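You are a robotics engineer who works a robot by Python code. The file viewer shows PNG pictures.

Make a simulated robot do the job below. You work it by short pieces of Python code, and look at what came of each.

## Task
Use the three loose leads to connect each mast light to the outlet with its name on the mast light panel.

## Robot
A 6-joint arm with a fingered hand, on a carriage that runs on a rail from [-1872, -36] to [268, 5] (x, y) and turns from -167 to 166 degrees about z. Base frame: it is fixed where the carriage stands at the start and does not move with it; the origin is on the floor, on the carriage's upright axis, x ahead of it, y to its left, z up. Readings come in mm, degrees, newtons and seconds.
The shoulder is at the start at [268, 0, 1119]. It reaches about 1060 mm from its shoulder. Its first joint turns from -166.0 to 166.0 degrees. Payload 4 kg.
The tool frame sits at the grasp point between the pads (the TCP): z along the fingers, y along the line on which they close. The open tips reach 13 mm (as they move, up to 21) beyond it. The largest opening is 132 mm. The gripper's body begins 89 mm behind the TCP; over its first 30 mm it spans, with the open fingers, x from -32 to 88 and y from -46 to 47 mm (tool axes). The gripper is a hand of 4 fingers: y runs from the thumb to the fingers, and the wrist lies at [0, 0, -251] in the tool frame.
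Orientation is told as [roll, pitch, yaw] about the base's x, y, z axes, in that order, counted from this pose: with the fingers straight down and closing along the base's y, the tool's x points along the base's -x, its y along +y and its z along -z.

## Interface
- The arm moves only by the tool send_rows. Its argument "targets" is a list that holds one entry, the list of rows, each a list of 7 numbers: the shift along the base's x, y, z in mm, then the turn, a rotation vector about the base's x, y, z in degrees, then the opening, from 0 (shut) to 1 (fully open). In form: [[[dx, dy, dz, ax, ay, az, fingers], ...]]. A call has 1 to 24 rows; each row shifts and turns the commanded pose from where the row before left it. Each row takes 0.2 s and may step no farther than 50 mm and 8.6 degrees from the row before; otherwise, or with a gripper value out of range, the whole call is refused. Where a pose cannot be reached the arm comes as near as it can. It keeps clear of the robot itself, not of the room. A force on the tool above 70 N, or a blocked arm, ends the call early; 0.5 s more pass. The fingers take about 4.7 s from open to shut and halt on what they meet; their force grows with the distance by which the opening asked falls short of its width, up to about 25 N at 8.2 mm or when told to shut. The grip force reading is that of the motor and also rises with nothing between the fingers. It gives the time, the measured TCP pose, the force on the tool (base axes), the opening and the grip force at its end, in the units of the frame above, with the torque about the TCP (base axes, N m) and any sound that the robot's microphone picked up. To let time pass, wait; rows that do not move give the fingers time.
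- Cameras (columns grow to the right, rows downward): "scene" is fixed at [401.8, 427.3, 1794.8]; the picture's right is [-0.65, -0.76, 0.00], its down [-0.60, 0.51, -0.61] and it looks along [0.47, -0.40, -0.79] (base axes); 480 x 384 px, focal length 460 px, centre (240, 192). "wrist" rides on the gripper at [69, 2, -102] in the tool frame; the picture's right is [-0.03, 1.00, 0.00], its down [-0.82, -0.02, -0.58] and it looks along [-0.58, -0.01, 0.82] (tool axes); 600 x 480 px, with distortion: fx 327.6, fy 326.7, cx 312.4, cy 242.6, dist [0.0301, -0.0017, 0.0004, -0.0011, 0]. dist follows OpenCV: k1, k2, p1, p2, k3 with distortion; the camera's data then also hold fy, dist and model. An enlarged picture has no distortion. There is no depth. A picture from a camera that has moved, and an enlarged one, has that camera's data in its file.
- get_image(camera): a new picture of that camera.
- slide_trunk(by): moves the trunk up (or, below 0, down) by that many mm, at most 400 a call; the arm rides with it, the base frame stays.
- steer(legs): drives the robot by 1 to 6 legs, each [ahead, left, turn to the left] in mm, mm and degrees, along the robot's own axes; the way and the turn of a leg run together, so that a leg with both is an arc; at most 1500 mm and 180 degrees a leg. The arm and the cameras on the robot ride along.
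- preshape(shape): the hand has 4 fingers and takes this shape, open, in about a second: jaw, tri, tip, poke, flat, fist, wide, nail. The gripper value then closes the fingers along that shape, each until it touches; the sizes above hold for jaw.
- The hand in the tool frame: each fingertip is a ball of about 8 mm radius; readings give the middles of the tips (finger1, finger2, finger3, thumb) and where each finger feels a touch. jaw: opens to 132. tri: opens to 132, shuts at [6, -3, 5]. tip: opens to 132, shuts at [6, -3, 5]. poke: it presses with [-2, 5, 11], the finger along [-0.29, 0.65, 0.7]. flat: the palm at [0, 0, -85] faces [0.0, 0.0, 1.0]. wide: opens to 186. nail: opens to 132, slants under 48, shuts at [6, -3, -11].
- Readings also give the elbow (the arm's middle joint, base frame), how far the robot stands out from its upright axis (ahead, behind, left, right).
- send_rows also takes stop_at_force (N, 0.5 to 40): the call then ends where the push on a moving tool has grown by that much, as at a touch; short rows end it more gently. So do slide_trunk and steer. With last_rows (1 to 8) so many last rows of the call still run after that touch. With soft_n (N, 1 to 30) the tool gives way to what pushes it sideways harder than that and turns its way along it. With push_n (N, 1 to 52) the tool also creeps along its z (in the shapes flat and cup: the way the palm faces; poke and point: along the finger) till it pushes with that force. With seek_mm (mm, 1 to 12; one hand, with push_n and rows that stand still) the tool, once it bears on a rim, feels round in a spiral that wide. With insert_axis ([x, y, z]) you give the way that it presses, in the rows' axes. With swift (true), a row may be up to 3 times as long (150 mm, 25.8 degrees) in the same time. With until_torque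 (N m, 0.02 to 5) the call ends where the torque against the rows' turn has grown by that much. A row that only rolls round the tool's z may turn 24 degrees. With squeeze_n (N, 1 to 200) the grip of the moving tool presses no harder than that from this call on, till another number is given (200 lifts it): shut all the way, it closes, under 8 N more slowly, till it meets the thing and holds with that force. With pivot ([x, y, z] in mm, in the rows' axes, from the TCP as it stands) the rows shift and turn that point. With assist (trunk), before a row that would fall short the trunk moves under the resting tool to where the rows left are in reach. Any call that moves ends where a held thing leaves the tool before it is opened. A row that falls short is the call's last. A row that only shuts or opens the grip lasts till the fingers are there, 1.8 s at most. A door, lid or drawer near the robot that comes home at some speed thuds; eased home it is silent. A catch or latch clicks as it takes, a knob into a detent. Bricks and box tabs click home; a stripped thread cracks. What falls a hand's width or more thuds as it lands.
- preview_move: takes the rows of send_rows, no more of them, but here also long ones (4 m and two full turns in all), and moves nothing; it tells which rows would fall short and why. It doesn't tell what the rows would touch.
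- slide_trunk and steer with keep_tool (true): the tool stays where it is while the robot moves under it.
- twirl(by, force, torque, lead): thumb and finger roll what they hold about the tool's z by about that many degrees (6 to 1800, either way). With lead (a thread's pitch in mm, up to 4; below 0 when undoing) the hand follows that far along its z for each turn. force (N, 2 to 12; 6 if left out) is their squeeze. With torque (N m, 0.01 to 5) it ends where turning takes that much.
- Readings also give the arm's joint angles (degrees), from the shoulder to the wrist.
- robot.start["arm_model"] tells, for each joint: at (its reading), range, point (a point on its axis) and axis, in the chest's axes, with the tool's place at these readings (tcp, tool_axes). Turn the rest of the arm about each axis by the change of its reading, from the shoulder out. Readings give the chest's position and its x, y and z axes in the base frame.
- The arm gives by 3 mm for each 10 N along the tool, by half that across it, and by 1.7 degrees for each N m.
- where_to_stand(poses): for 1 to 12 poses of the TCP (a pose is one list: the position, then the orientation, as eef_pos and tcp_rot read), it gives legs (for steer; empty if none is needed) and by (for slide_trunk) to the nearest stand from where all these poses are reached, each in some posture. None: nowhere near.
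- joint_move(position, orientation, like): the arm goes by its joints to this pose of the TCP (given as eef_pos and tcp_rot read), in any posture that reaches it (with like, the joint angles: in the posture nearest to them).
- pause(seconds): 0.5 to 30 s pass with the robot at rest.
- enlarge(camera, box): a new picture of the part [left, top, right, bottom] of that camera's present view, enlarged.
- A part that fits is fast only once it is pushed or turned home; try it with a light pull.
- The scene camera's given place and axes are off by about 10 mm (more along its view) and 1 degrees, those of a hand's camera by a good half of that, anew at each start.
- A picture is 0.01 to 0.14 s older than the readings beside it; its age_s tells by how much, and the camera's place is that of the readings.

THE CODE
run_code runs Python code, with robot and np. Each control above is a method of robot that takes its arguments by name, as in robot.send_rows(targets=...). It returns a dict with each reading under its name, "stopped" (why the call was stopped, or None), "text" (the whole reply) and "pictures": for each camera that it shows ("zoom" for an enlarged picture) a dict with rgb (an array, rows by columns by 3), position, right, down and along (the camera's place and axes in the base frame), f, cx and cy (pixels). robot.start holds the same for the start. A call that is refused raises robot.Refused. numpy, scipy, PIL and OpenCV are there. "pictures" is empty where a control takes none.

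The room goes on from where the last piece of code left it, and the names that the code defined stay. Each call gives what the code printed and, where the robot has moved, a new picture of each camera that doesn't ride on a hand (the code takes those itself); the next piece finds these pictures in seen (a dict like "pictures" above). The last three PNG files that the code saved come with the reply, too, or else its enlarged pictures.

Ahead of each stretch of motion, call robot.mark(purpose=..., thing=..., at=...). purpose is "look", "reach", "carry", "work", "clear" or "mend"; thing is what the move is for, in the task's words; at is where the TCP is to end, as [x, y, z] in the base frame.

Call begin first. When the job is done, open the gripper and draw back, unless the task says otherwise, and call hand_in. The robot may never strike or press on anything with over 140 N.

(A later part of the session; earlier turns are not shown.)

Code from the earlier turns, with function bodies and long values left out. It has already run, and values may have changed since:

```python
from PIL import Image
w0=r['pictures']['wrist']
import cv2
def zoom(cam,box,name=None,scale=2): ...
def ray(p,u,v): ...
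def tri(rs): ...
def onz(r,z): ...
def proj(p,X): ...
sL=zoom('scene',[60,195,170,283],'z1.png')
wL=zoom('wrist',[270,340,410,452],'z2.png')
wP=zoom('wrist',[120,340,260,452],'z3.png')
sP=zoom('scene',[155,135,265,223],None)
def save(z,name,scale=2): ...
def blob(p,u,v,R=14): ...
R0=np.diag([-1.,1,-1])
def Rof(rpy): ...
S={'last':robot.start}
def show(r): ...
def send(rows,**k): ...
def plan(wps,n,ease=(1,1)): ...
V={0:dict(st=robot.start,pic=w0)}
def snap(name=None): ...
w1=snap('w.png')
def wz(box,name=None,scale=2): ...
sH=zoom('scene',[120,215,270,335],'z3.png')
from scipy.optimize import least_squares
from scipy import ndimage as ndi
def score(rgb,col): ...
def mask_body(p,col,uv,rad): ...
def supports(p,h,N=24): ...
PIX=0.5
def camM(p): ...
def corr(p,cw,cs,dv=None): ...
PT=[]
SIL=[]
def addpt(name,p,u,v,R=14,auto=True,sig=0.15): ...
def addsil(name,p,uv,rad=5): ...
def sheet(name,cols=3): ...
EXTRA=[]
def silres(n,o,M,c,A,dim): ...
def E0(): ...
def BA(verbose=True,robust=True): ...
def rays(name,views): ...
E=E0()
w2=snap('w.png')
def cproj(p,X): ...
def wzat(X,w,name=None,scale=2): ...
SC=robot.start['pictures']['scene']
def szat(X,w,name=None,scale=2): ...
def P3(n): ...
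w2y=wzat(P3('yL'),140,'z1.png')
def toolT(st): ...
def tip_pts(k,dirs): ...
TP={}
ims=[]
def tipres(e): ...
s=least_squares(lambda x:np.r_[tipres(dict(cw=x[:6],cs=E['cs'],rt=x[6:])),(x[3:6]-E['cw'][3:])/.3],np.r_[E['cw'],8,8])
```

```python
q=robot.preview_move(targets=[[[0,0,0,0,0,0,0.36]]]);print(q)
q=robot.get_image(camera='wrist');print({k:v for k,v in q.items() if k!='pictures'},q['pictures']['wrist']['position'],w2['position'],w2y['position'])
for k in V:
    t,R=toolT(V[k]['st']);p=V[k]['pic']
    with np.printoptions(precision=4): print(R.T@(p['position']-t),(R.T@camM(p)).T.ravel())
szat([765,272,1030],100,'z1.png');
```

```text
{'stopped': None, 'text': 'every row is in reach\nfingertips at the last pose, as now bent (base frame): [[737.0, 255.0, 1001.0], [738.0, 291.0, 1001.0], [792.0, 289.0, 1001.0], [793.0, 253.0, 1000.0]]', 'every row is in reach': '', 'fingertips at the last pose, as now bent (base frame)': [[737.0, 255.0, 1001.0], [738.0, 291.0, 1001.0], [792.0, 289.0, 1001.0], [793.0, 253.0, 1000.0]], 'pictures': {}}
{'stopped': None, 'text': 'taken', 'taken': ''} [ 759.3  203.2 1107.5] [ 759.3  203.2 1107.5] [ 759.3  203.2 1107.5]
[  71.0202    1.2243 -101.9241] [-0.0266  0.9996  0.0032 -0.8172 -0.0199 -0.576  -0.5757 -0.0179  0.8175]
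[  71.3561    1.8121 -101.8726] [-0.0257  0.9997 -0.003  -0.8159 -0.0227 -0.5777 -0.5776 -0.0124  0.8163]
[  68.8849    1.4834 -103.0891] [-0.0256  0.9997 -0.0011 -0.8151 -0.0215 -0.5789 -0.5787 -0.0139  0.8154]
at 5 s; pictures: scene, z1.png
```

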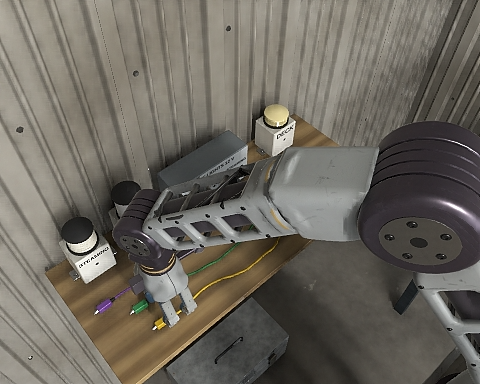

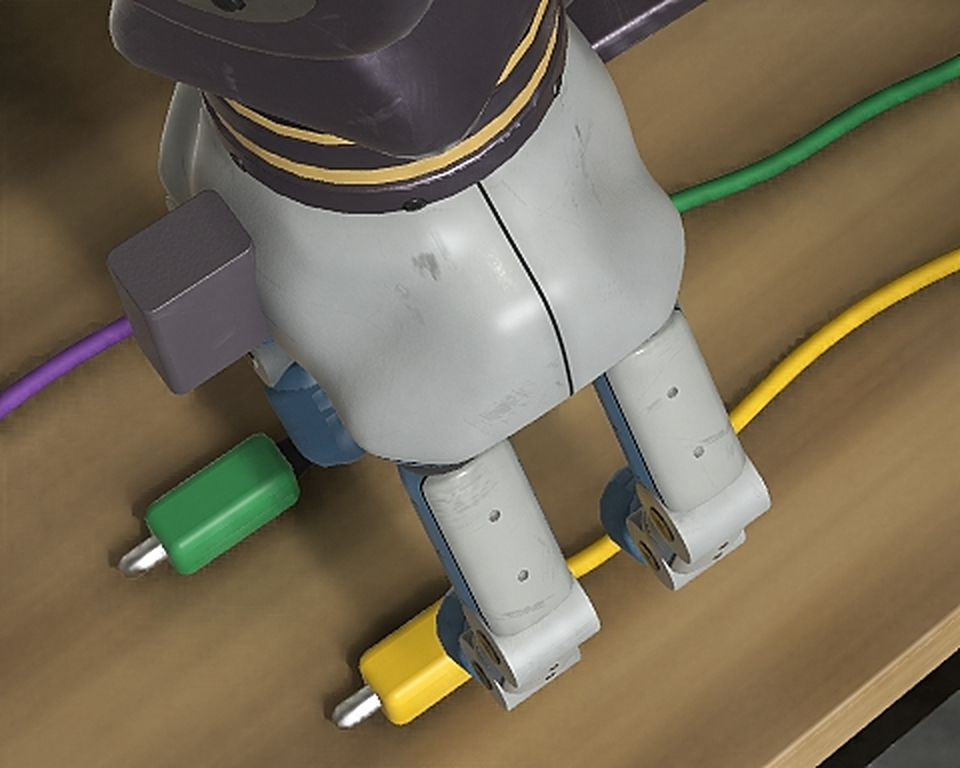

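```python
sH2=szat([765,272,1030],100)
t,R=np.array([765,272,1004.5]),toolT(V[2]['st'])[1]
f=lambda x:np.r_[cproj(sH2,t+R@[x[0],-x[1],x[2]])*2-[108,255],cproj(sH2,t+R@[x[0],x[1],x[2]])*2-[153,310],cproj(sH2,t+R@[x[0],x[1],x[3]])*2-[180,393]]
s=least_squares(f,[-60,10,-170,-130]);print(s.x,s.fun)
t1,R1=toolT(V[1]['st']);print(cproj(sH,t1+R1@s.x[[0,1,3]])*2,'seen (188,122)')
def cray(p,u,v):
    o,d=ray(p,u,v);o2,M=corr(p,E['cw'],E['cs'],E.get('v%s'%p.get('view')));return o2,M@camM(p).T@d
print('anchor cap',tri([cray(w0,301,453),cray(w1,321/2,783/2),cray(SC,378/3,575/3)]))
print('steam cap',tri([cray(w0,375.5,437),cray(w1,538/2,790/2),cray(SC,231/3,688/3)]))
print('panel top corner',tri([cray(wP,1042/2,655/2),cray(sP,180/2,492/2)]))
print('light top corner',tri([cray(wL,1062/2,488/2),cray(sL,135/2,603/2)]))
for n,uv in (('table FR',(1158/3,538/3)),('BR',(880/3,342/3)),('BL',(136/3,819/3))): print(n,onz(cray(SC,*uv),924))
print(onz(cray(w1,872/2,343/2),924))
```

```text
[ -53.9    6.6 -133.6 -103.7] [ 1.9 -1.3 -2.4  1.5  0.5 -0.2]
[187.1 116.3] seen (188,122)
anchor cap (array([ 981.2,  218. , 1070.7]), [1.3, 3.04, 1.81])
steam cap (array([ 977.8,  332.1, 1050.7]), [0.39, 0.56, 0.52])
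panel top corner (array([ 947.3,  124.9, 1032.1]), [0.27, 0.27])
light top corner (array([ 941.4,  366.7, 1007.2]), [0.6, 0.6])
table FR [ 724.3 -340.4  924. ]
BR [1041.7 -329.6  924. ]
BL [1018.8  420.3  924. ]
[705.8 412.  924. ]
at 5 s; pictures: 031_zoom.png
```

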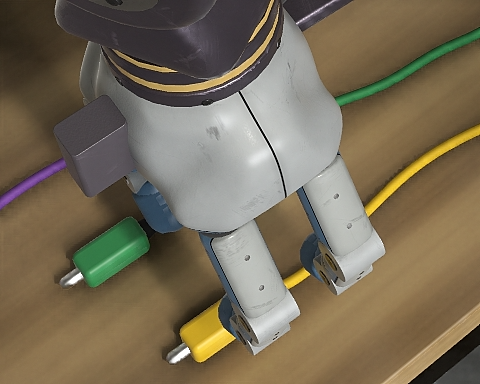

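```python
robot.mark(purpose='reach',thing='left plug of the yellow lead',at=[768,274,935])
r=send(plan([((768.2,273.6,954),(0,0,88.5),0.24)],5))
def tipsnow():
    return np.array(robot.preview_move(targets=[[[0,0,0,0,0,0,S['g']]]])['fingertips at the last pose, as now bent (base frame)'])
print(tipsnow())
w3=snap('w.png');w3y=wzat(P3('yL'),200,'z1.png');print(tipsnow(),w3['position'],w3y['position'])
```

```text
max step 12.7 0.1
{'stopped': None, 'clock': 6.5, 'eef_pos': [768.0, 274.3, 954.3], 'tcp_rot': [0.0, -0.2, 88.5], 'wrist_force': [-0.1, 0.2, -1.4], 'ft_torque': [-0.04, 0.01, 0.01], 'opening': 30.2, 'gripper_force': 0.0, 'fingertips': [[18.5, 22.4, 5.9], [-18.0, 22.6, 6.2], [-18.7, -23.5, 5.4], [18.0, -23.7, 5.7]]}
  > joints allow a turn about the tool's z of: [320.0, -20.0]
[[746. 256. 949.]
 [747. 292. 949.]
 [794. 291. 950.]
 [793. 255. 949.]]
view 3
[[746. 256. 949.]
 [747. 292. 949.]
 [794. 291. 950.]
 [793. 255. 949.]] [ 764.2  204.7 1056.3] [ 764.2  204.7 1056.3]
at 6 s; pictures: scene, w.png, z1.png
```

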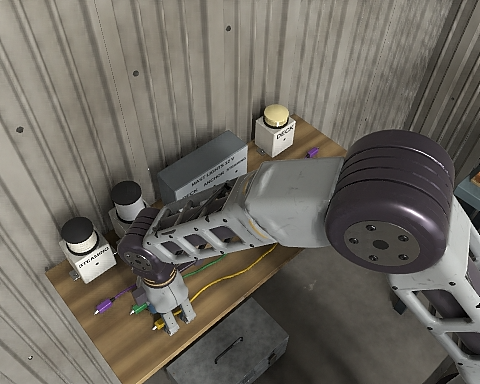

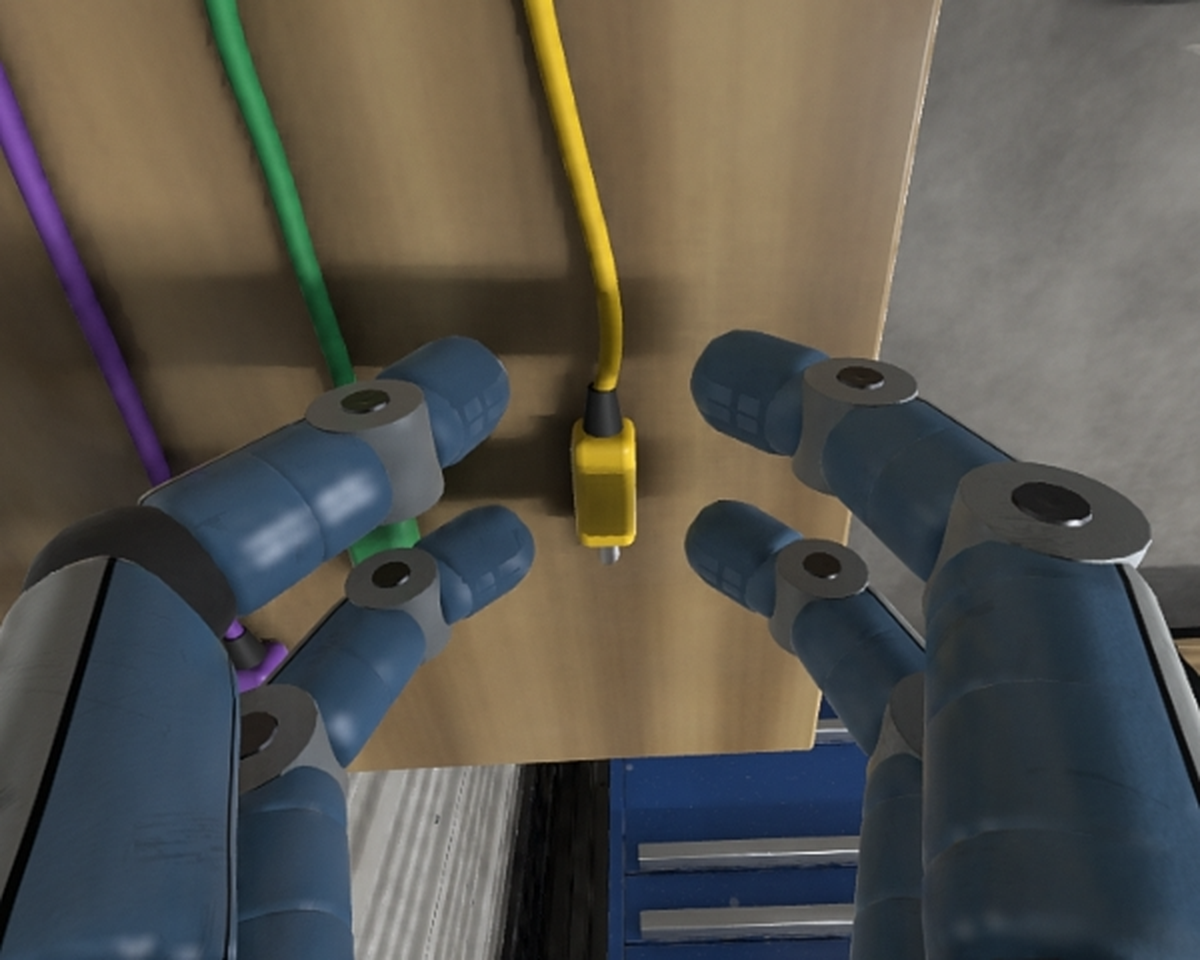

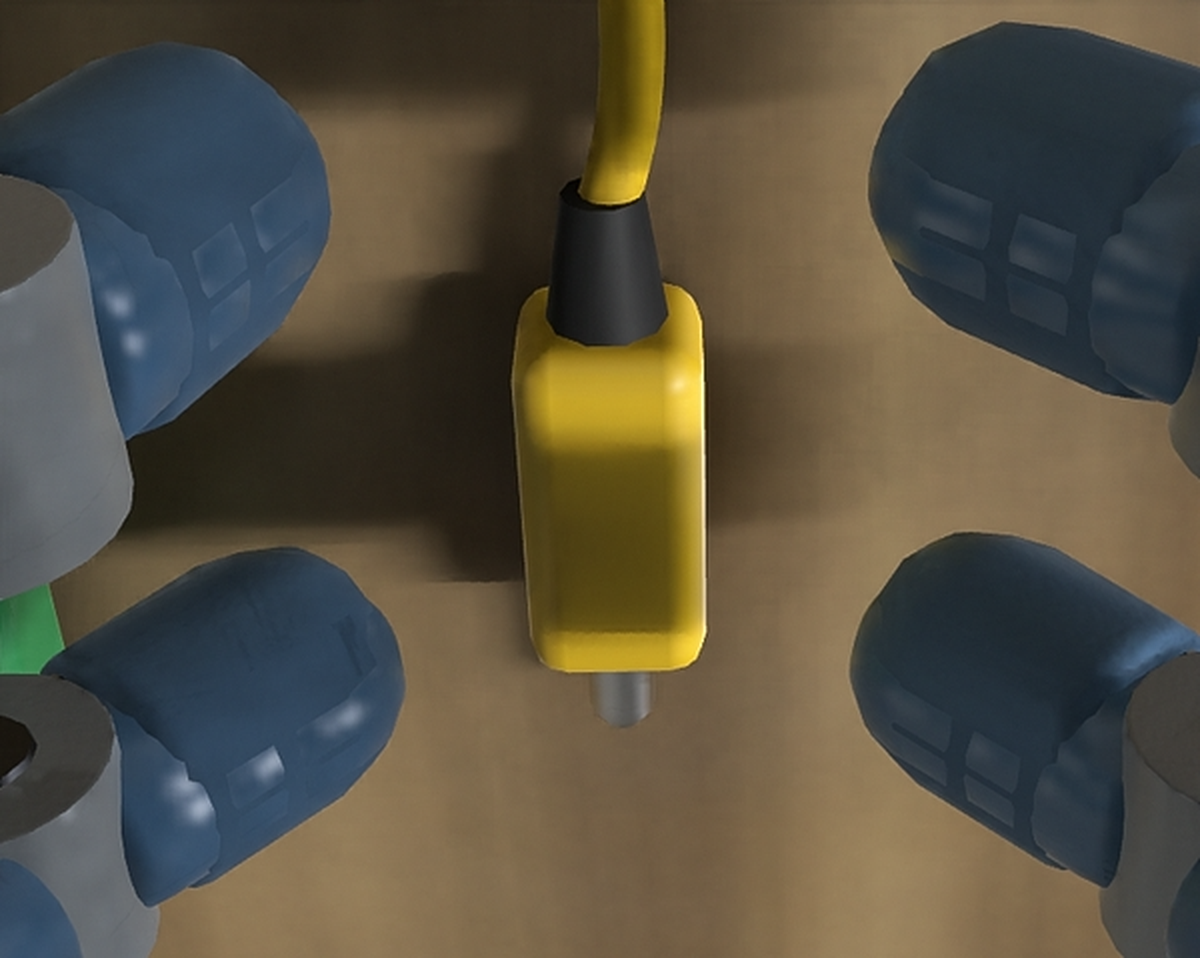

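```python
addsil('yL',w3y,(305,240),4)
g=0.24
rows=[[0.6,0,-5,0,0,0,g],[0.4,0,-4,0,0,0,g],[0,0,-2.5,0,0,0,g],[0,0,-1.5,0,0,0,g]]+[[0,0,-1,0,0,0,g]]*10
r=send(rows,stop_at_force=2.5)
print(tipsnow())
w4=snap();w4y=wzat(P3('yL'),200,'z1.png');print(w4['position'])
```

```text
{'stopped': "stopped in row 14: the force on the tool changed by as much as was asked; the commanded pose now lies on the row's line, as far along as the tool got", 'clock': 9.8, 'eef_pos': [769.3, 272.8, 934.1], 'tcp_rot': [0.0, -0.2, 88.5], 'wrist_force': [-0.2, 0.0, -0.2], 'ft_torque': [-0.01, 0.01, -0.01], 'opening': 33.3, 'gripper_force': 0.0, 'fingertips': [[18.1, 23.6, 5.0], [-18.9, 24.3, 5.7], [-18.7, -23.5, 5.4], [17.6, -23.4, 4.7]]}
  > joints allow a turn about the tool's z of: [320.0, -20.0]
  > stopped in row 14: the force on the tool changed by as much as was asked; the commanded pose now lies on the row's line, as far along as the tool got
[[746. 256. 929.]
 [747. 292. 930.]
 [795. 291. 929.]
 [794. 255. 929.]]
view 4
[ 766.7  203.  1036.3]
at 10 s; pictures: scene, z1.png
```

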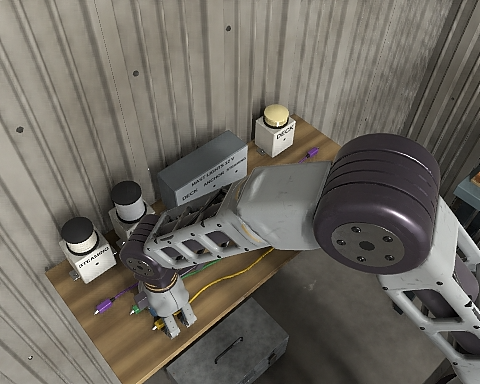

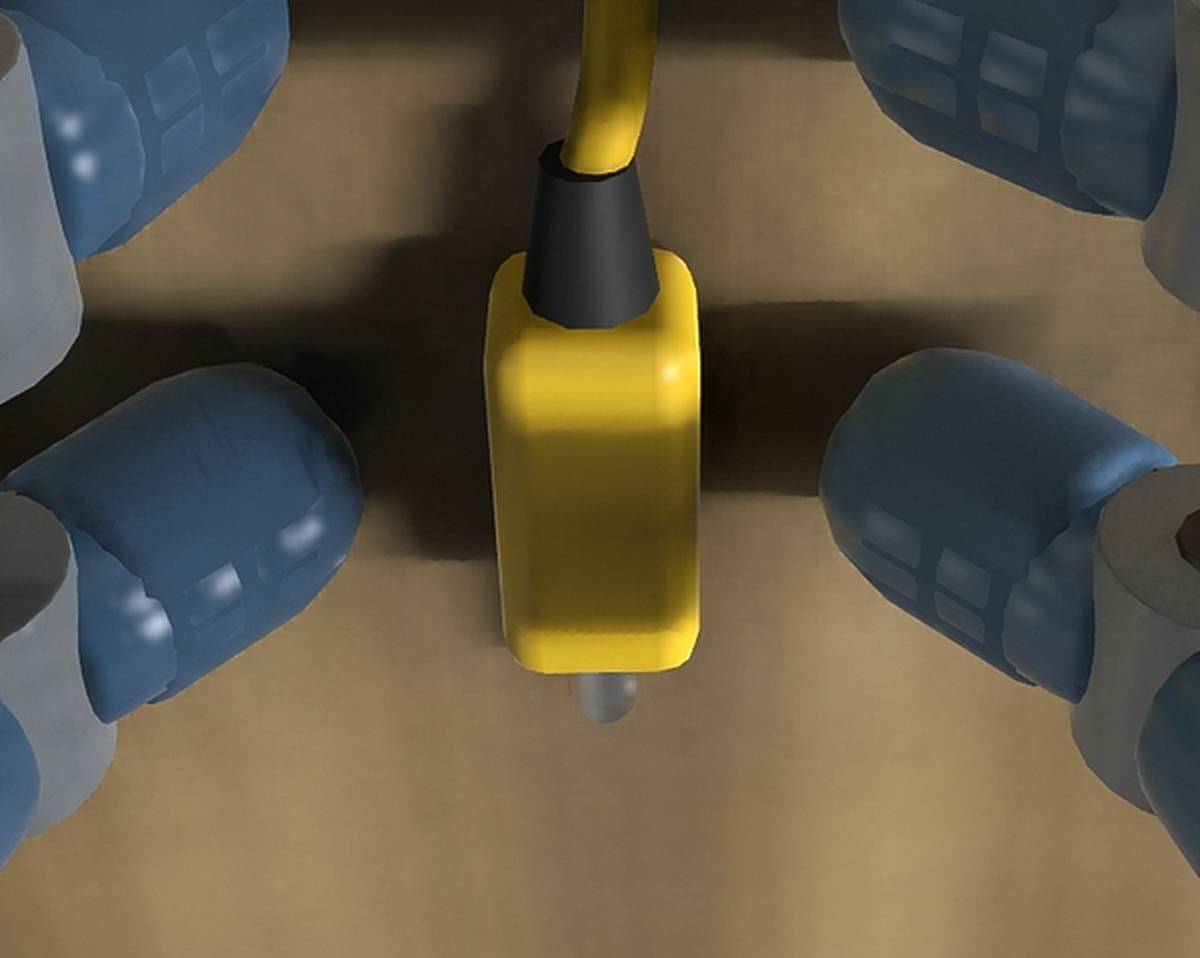

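```python
addsil('yL',w4y,(297,240),4)
EXTRA.append(lambda e:(e['zp']-927.7)/0.7)
robot.mark(purpose='reach',thing='left plug of the yellow lead',at=[769,273,934])
r=send([[0,0,0,0,0,0,0.045],[0,0,0,0,0,0,0.045],[0,0,0,0,0,0,0.045]])
print(tipsnow())
w5=snap('w.png');w5y=wz([207,190,407,350],'z1.png')
```

```text
{'stopped': None, 'clock': 11.5, 'eef_pos': [769.3, 272.7, 934.1], 'tcp_rot': [0.0, -0.2, 88.5], 'wrist_force': [0.0, -1.0, 0.9], 'ft_torque': [0.0, 0.01, 0.02], 'opening': 7.2, 'gripper_force': 6.6, 'fingertips': [[18.0, 5.3, 2.9], [-18.9, 11.7, 4.4], [-18.6, -13.4, 4.7], [18.0, -8.4, 3.2]]}
  > mean force: [0.01, -0.08, 0.33]
  > touch: [-, [-19.1, 7.2, 4.9], [-17.6, -6.9, 5.3], -]
  > joints allow a turn about the tool's z of: [320.0, -20.0]
[[764. 256. 931.]
 [759. 292. 929.]
 [784. 291. 929.]
 [778. 255. 930.]]
view 5
at 11 s; pictures: scene, w.png, z1.png
```

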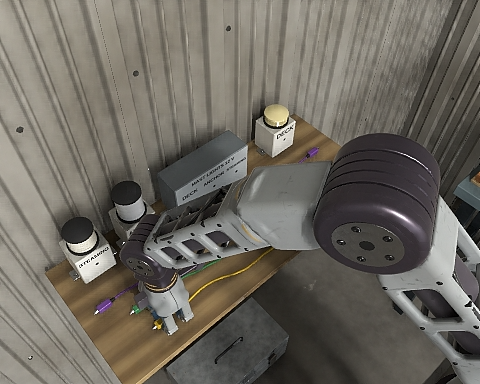

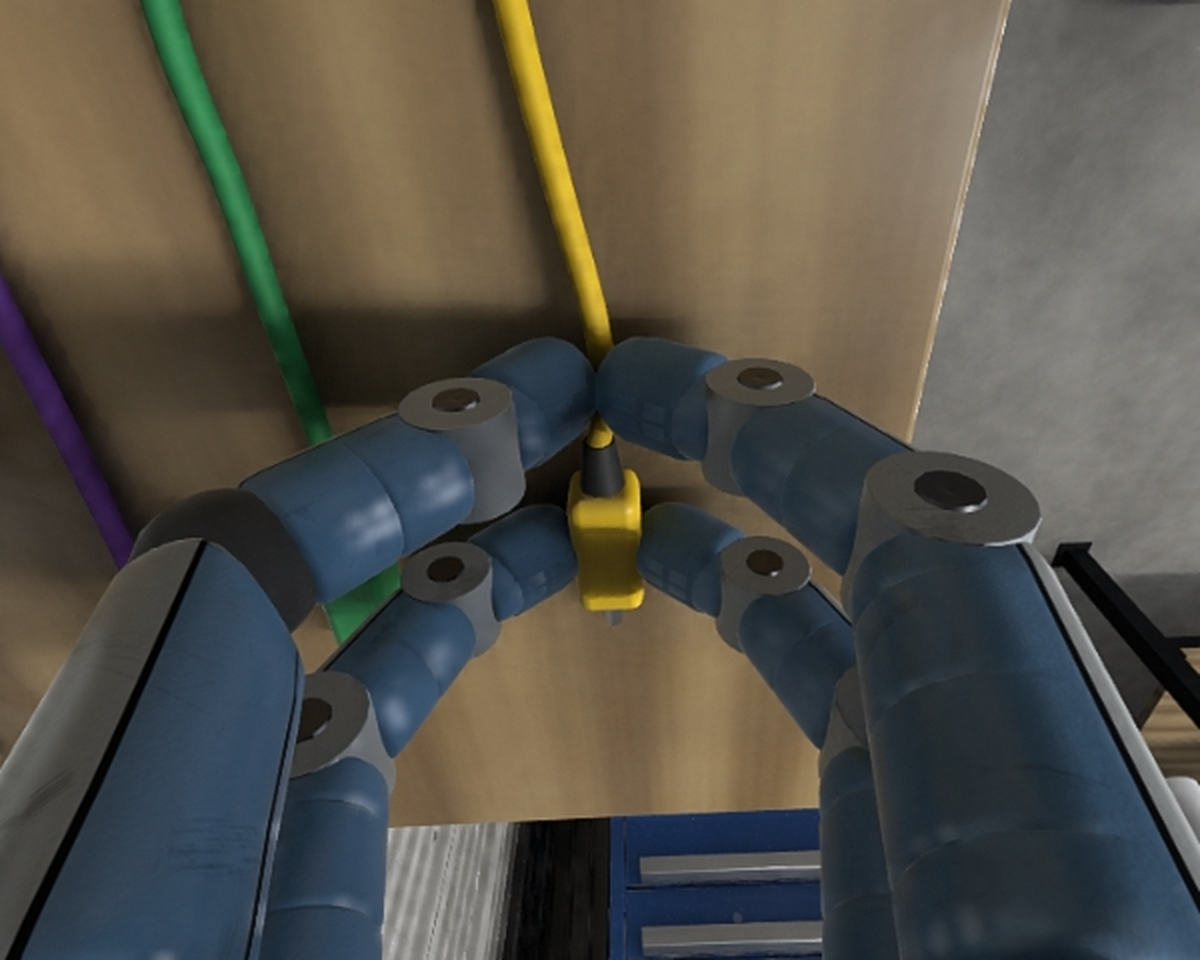

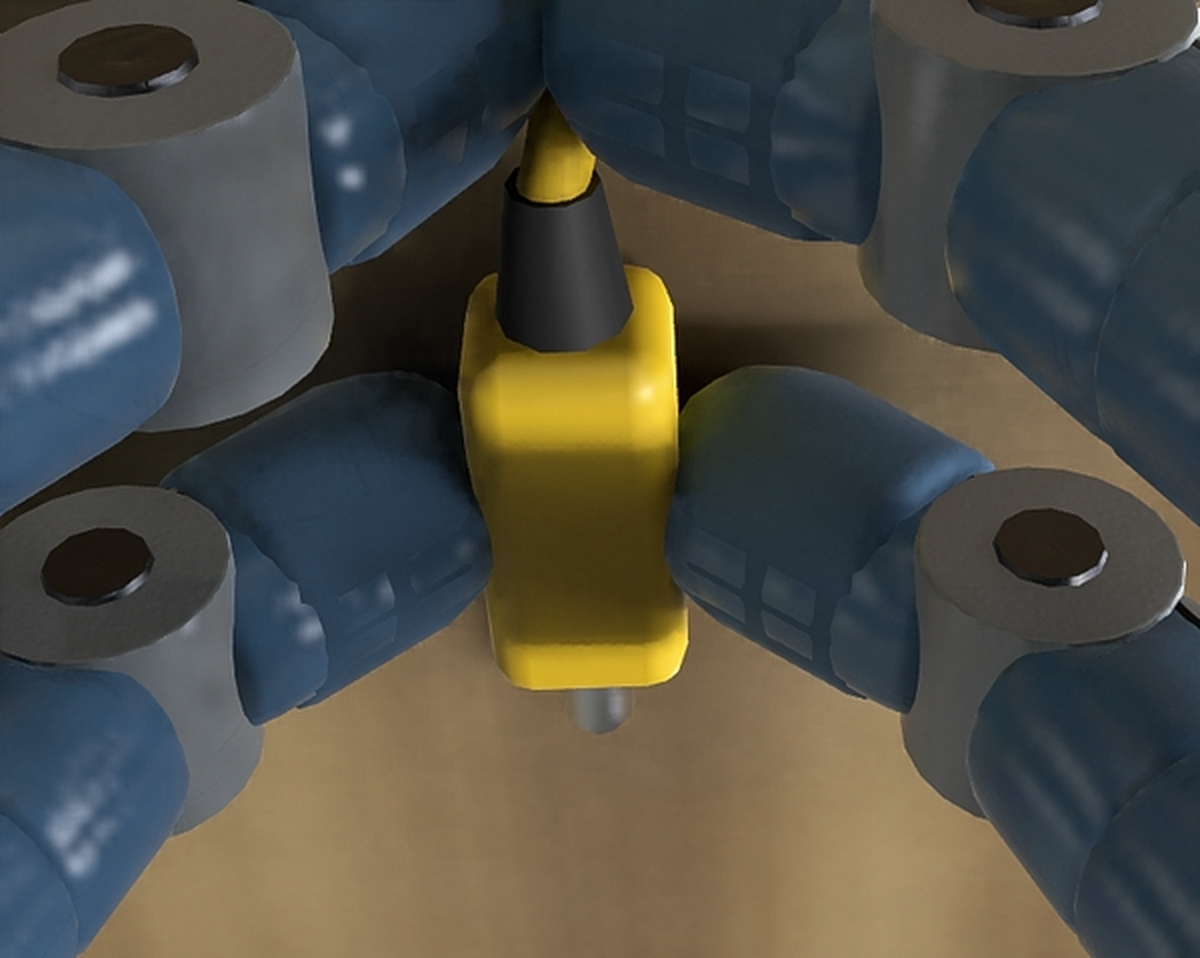

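```python
robot.mark(purpose='carry',thing='left plug of the yellow lead',at=[892,89,971])
r=send([[0,0,0,0,0,0,0],[0,0,3,0,0,0,0],[0,-1,7,0,0,0,0],[0,-3,10,0,0,0,0],[1,-5,10,0,0,-1,0]])
print(tipsnow())
w6=snap('w.png');w6y=wz([207,190,407,350],'z1.png');s6=szat([770,280,960],80,'z2.png')
```

```text
{'stopped': None, 'clock': 13.0, 'eef_pos': [770.7, 266.1, 965.9], 'tcp_rot': [0.1, -0.3, 87.8], 'wrist_force': [-0.7, 0.3, 0.0], 'ft_torque': [0.01, 0.04, 0.02], 'opening': 7.1, 'gripper_force': 24.6, 'fingertips': [[18.2, 4.2, 2.2], [-18.4, 10.8, 4.5], [-18.7, -11.8, 4.9], [19.4, -6.7, 3.0]]}
  > touch: [-, [-19.6, 6.0, 5.6], [-18.0, -8.6, 4.9], -]
  > joints allow a turn about the tool's z of: [320.0, -20.0]
[[766. 247. 962.]
 [761. 283. 959.]
 [784. 282. 959.]
 [777. 245. 961.]]
view 6
at 13 s; pictures: scene, w.png, z1.png, z2.png
```

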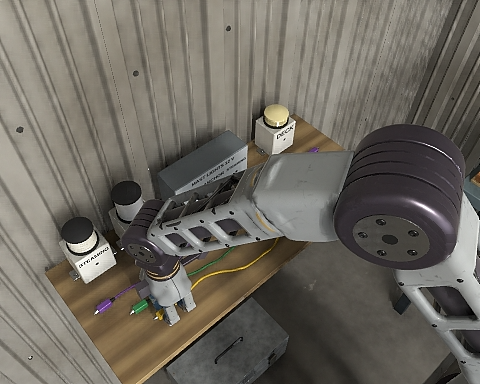

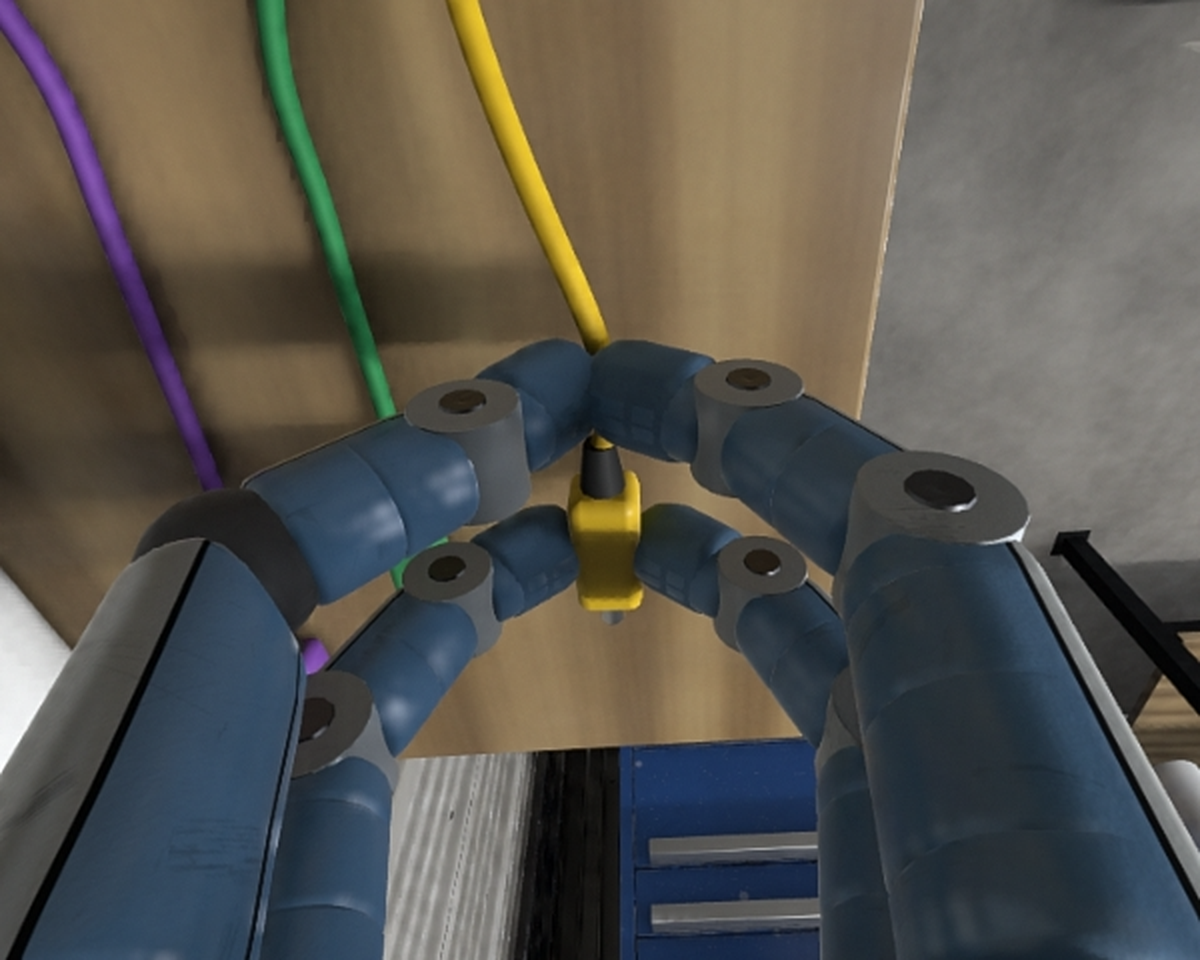

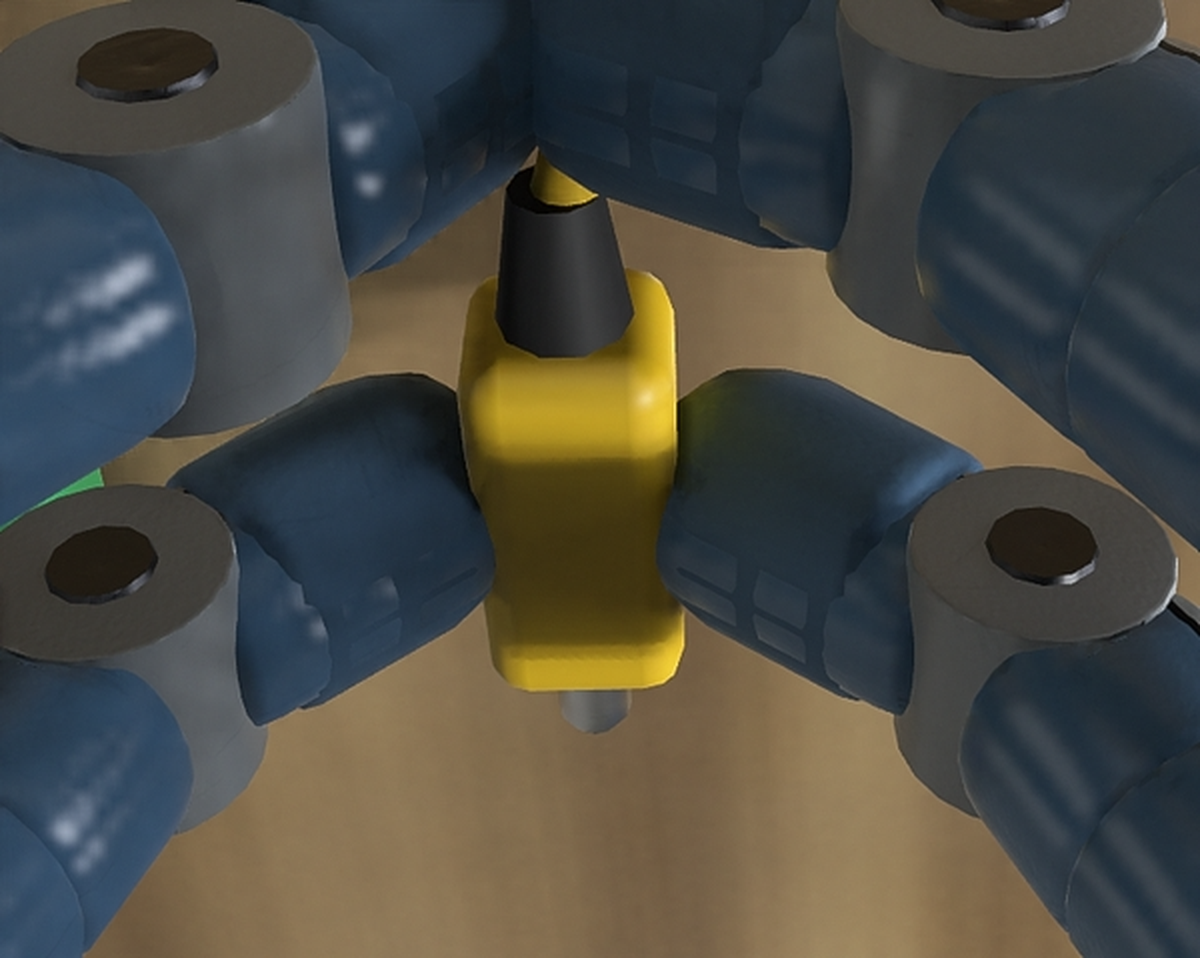

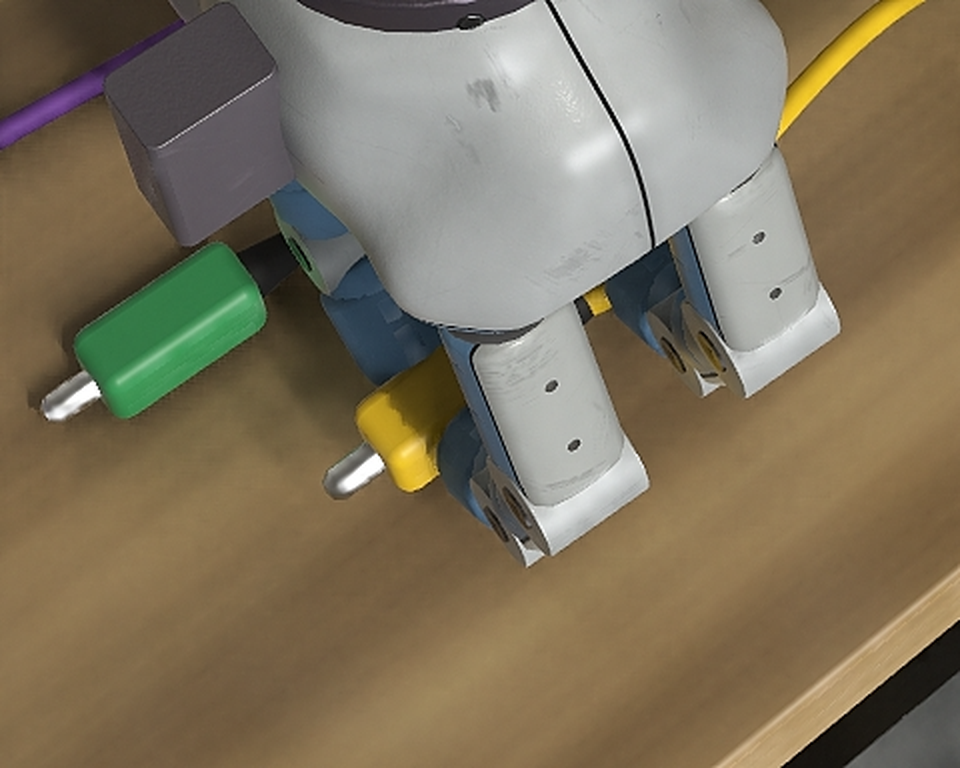

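```python
import inspect
VS=np.array([.8,.8,.8,.12,.12,.12])
def BA(verbose=True,robust=True):
    for x in PT+SIL:
        if 'view' in x[1]: E.setdefault('v%d'%x[1]['view'],np.zeros(6))
    keys=list(E);ix=np.cumsum([0]+[len(E[k]) for k in keys])
    un=lambda x:{k:x[ix[i]:ix[i+1]] for i,k in enumerate(keys)}
    x0=np.concatenate([E[k] for k in keys]);e0=un(x0.copy())
    def res(x,rep=False):
        e=un(x);out=[];cache={}
        def cam(p):
            k=p.get('view','s')
            if k not in cache: cache[k]=corr(p,e['cw'],e['cs'],e.get('v%s'%k))
            return cache[k]
        for name,p,d,sig in PT:
            o,M=cam(p);w=(e[name]-o)@M;q=(w/np.linalg.norm(w)-d)*np.linalg.norm(e0[name]-p['position']);out.append(q/sig)
            if rep and np.linalg.norm(q)>.15: print(name,p.get('view','s'),round(np.linalg.norm(q),2),end='; ')
        for name,p,n in SIL:
            o,M=cam(p);g=e[name];a=np.radians(g[2]);A=np.array([[np.cos(a),-np.sin(a),0],[np.sin(a),np.cos(a),0],[0,0,1]]);c=np.r_[g[:2],e['zp']]
            q=silres(n,o,M,c,A,e['dim'])*np.linalg.norm(np.r_[e0[name][:2],e0['zp']]-p['position'])/np.linalg.norm(c-o)
            if rep and np.median(abs(q))>.15: print(name,p.get('view','s'),round(np.median(abs(q)),2),end='; ')
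            out.append(np.sign(q)*np.sqrt(np.log1p((q/0.4)**2)) if robust else q/.8)
        out.append(e['cw']/[4,4,5,.6,.6,.6]);out.append(e['cs']/[8,8,14,1,1,1])
        for k in keys:
            if k[0]=='v': out.append(e[k]/VS)
        out.append((e['PD']+e['PS']-2*e['PA'])/.1)
        out.append([(e['PD'][2]-e['PS'][2])/.1,(e['LS'][2]-e['LA'][2])/.3,(e['LD'][2]-e['LA'][2])/.3,(e['PD'][2]-e['LA'][2])/.3])
        for f in EXTRA: out.append(np.atleast_1d(f(e)))
        out.append((x-x0)*1e-2)
        return np.concatenate(out)
    s=least_squares(res,x0,method='trf',max_nfev=12)
    E.update({k:v.copy() for k,v in un(s.x).items()})
    sd=un(np.sqrt(np.diag(np.linalg.inv(s.jac.T@s.jac))))
    if verbose:
        res(s.x,True);print('\ncost',s.cost)
        with np.printoptions(precision=2):
            for k in keys:
                if k[0]!='v' or verbose>1: print(k,E[k],'+-',sd[k])
BA(2)
def camof(p): return corr(p,E['cw'],E['cs'],E.get('v%s'%p.get('view')))
CAMT=np.array([69.4,1.7,-102.2]);MT=np.array([[-0.0259,0.9997,-0.0003],[-0.816,-0.0214,-0.5776],[-0.5774,-0.0147,0.8164]]).T
def toolof(p):
    """tool pose that goes with this picture's camera data"""
    o,M=corr(p,np.zeros(6),None,E.get('v%s'%p.get('view')));R=M@MT.T;return o-R@CAMT,R
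t,R=toolof(w4y);print('plug in tool on table',R.T@(P3('yL')-t),t)
def held(p,col,uv,c0=(-19.5,-1,6.4),zs=0.5):
    h=mask_body(p,col,uv,4);n=supports(p,h,48);o,M=camof(p);t,R=toolof(p)
    def f(x):
        A=R@R0@Rof(x[3:]).as_matrix();q=silres(n,o,M,t+R@x[:3],A,E['dim'])
        return np.r_[np.sign(q)*np.sqrt(np.log1p((q/0.25)**2)),(x[2]-c0[2])/zs,x[3:]/[5,5,10]]
    s=least_squares(f,np.r_[c0,0,0,0.]);print('held: centre',s.x[:3],'rpy',s.x[3:],'cost',round(s.cost,1));return s.x
for p,uv in ((w4y,(297,240)),(w5y,(288,250)),(w6y,(288,250))): hx=held(p,'y',uv)
r=send(plan([((828,170,985),(0,0,42),0),((886,89,973),(0,0,1.5),0)],15))
w7=snap('w.png');w7y=wz([207,210,407,370],'z1.png');s7=szat([925,89,970],80,'z2.png')
```

```text
cost 39.77157093470794
cw [ 3.2  -0.49  1.82  0.64  0.53 -0.09] +- [1.3  1.38 1.51 0.2  0.24 0.3 ]
cs [ 3.74 -4.31  3.87  0.52  0.64 -0.51] +- [3.74 4.79 3.66 0.28 0.27 0.31]
dim [29.67 13.65 13.92  2.78] +- [0.22 0.21 0.37 0.26]
zp [927.73] +- [0.69]
LS [941.05 329.3  965.56] +- [1.64 2.02 0.86]
LA [943.73 214.28 965.61] +- [1.79 2.21 0.89]
PD [946.83  87.04 965.64] +- [2.27 2.52 0.95]
PA [948.52  18.84 965.64] +- [2.6  2.73 0.95]
PS [950.21 -49.37 965.64] +- [2.97 2.97 0.96]
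LD [ 954.17 -212.05  965.61] +- [3.92 3.63 0.94]
pL [871.54 362.36  92.52] +- [1.47 1.62 0.65]
gL [824.46 308.21  88.72] +- [1.23 1.45 0.61]
yL [768.98 292.44  88.41] +- [1.05 1.23 0.47]
pR [ 898.32 -265.01  -87.78] +- [4.14 3.76 0.9 ]
gR [ 810.49 -299.63  -91.43] +- [4.22 3.62 0.85]
yR [ 754.18 -295.37  -91.62] +- [4.14 3.44 0.87]
v0 [-0.44  0.16  0.23  0.08 -0.   -0.01] +- [0.71 0.74 0.7  0.1  0.1  0.09]
v1 [ 0.64  0.04 -0.6  -0.09 -0.01  0.01] +- [0.63 0.69 0.62 0.09 0.1  0.09]
v2 [-0.35 -0.01  0.08  0.    0.02  0.02] +- [0.55 0.59 0.66 0.11 0.11 0.12]
v3 [ 0.52 -0.52  0.04 -0.02 -0.03 -0.02] +- [0.53 0.58 0.63 0.11 0.12 0.12]
v4 [-0.38  0.39  0.19  0.02  0.02  0.01] +- [0.53 0.58 0.64 0.12 0.12 0.12]
plug in tool on table [-19.3   1.2   6.9] [769.7 273.1 934.5]
held: centre [-18.9   1.2   6.3] rpy [-0.   1.2 -0.2] cost 2.5
held: centre [-19.    0.4   6.6] rpy [0.3 8.1 1. ] cost 95.6
held: centre [-19.2   0.2   6.5] rpy [0.4 9.3 0.8] cost 78.9
max step 18.3 7.3
{'stopped': None, 'clock': 16.3, 'eef_pos': [885.8, 87.5, 970.9], 'tcp_rot': [-0.1, 0.2, 1.4], 'wrist_force': [1.4, 0.2, -1.4], 'ft_torque': [0.01, 0.01, -0.06], 'opening': 6.9, 'gripper_force': 24.9, 'fingertips': [[18.2, 4.2, 2.2], [-18.4, 10.8, 4.5], [-18.7, -11.8, 4.9], [18.1, -7.4, 2.8]]}
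  > touch: [-, [-19.1, 5.4, 4.7], [-18.0, -8.7, 4.7], -]
  > joints allow a turn about the tool's z of: [250.0, -90.0]
view 7
at 16 s; pictures: scene, w.png, z1.png, z2.png
```

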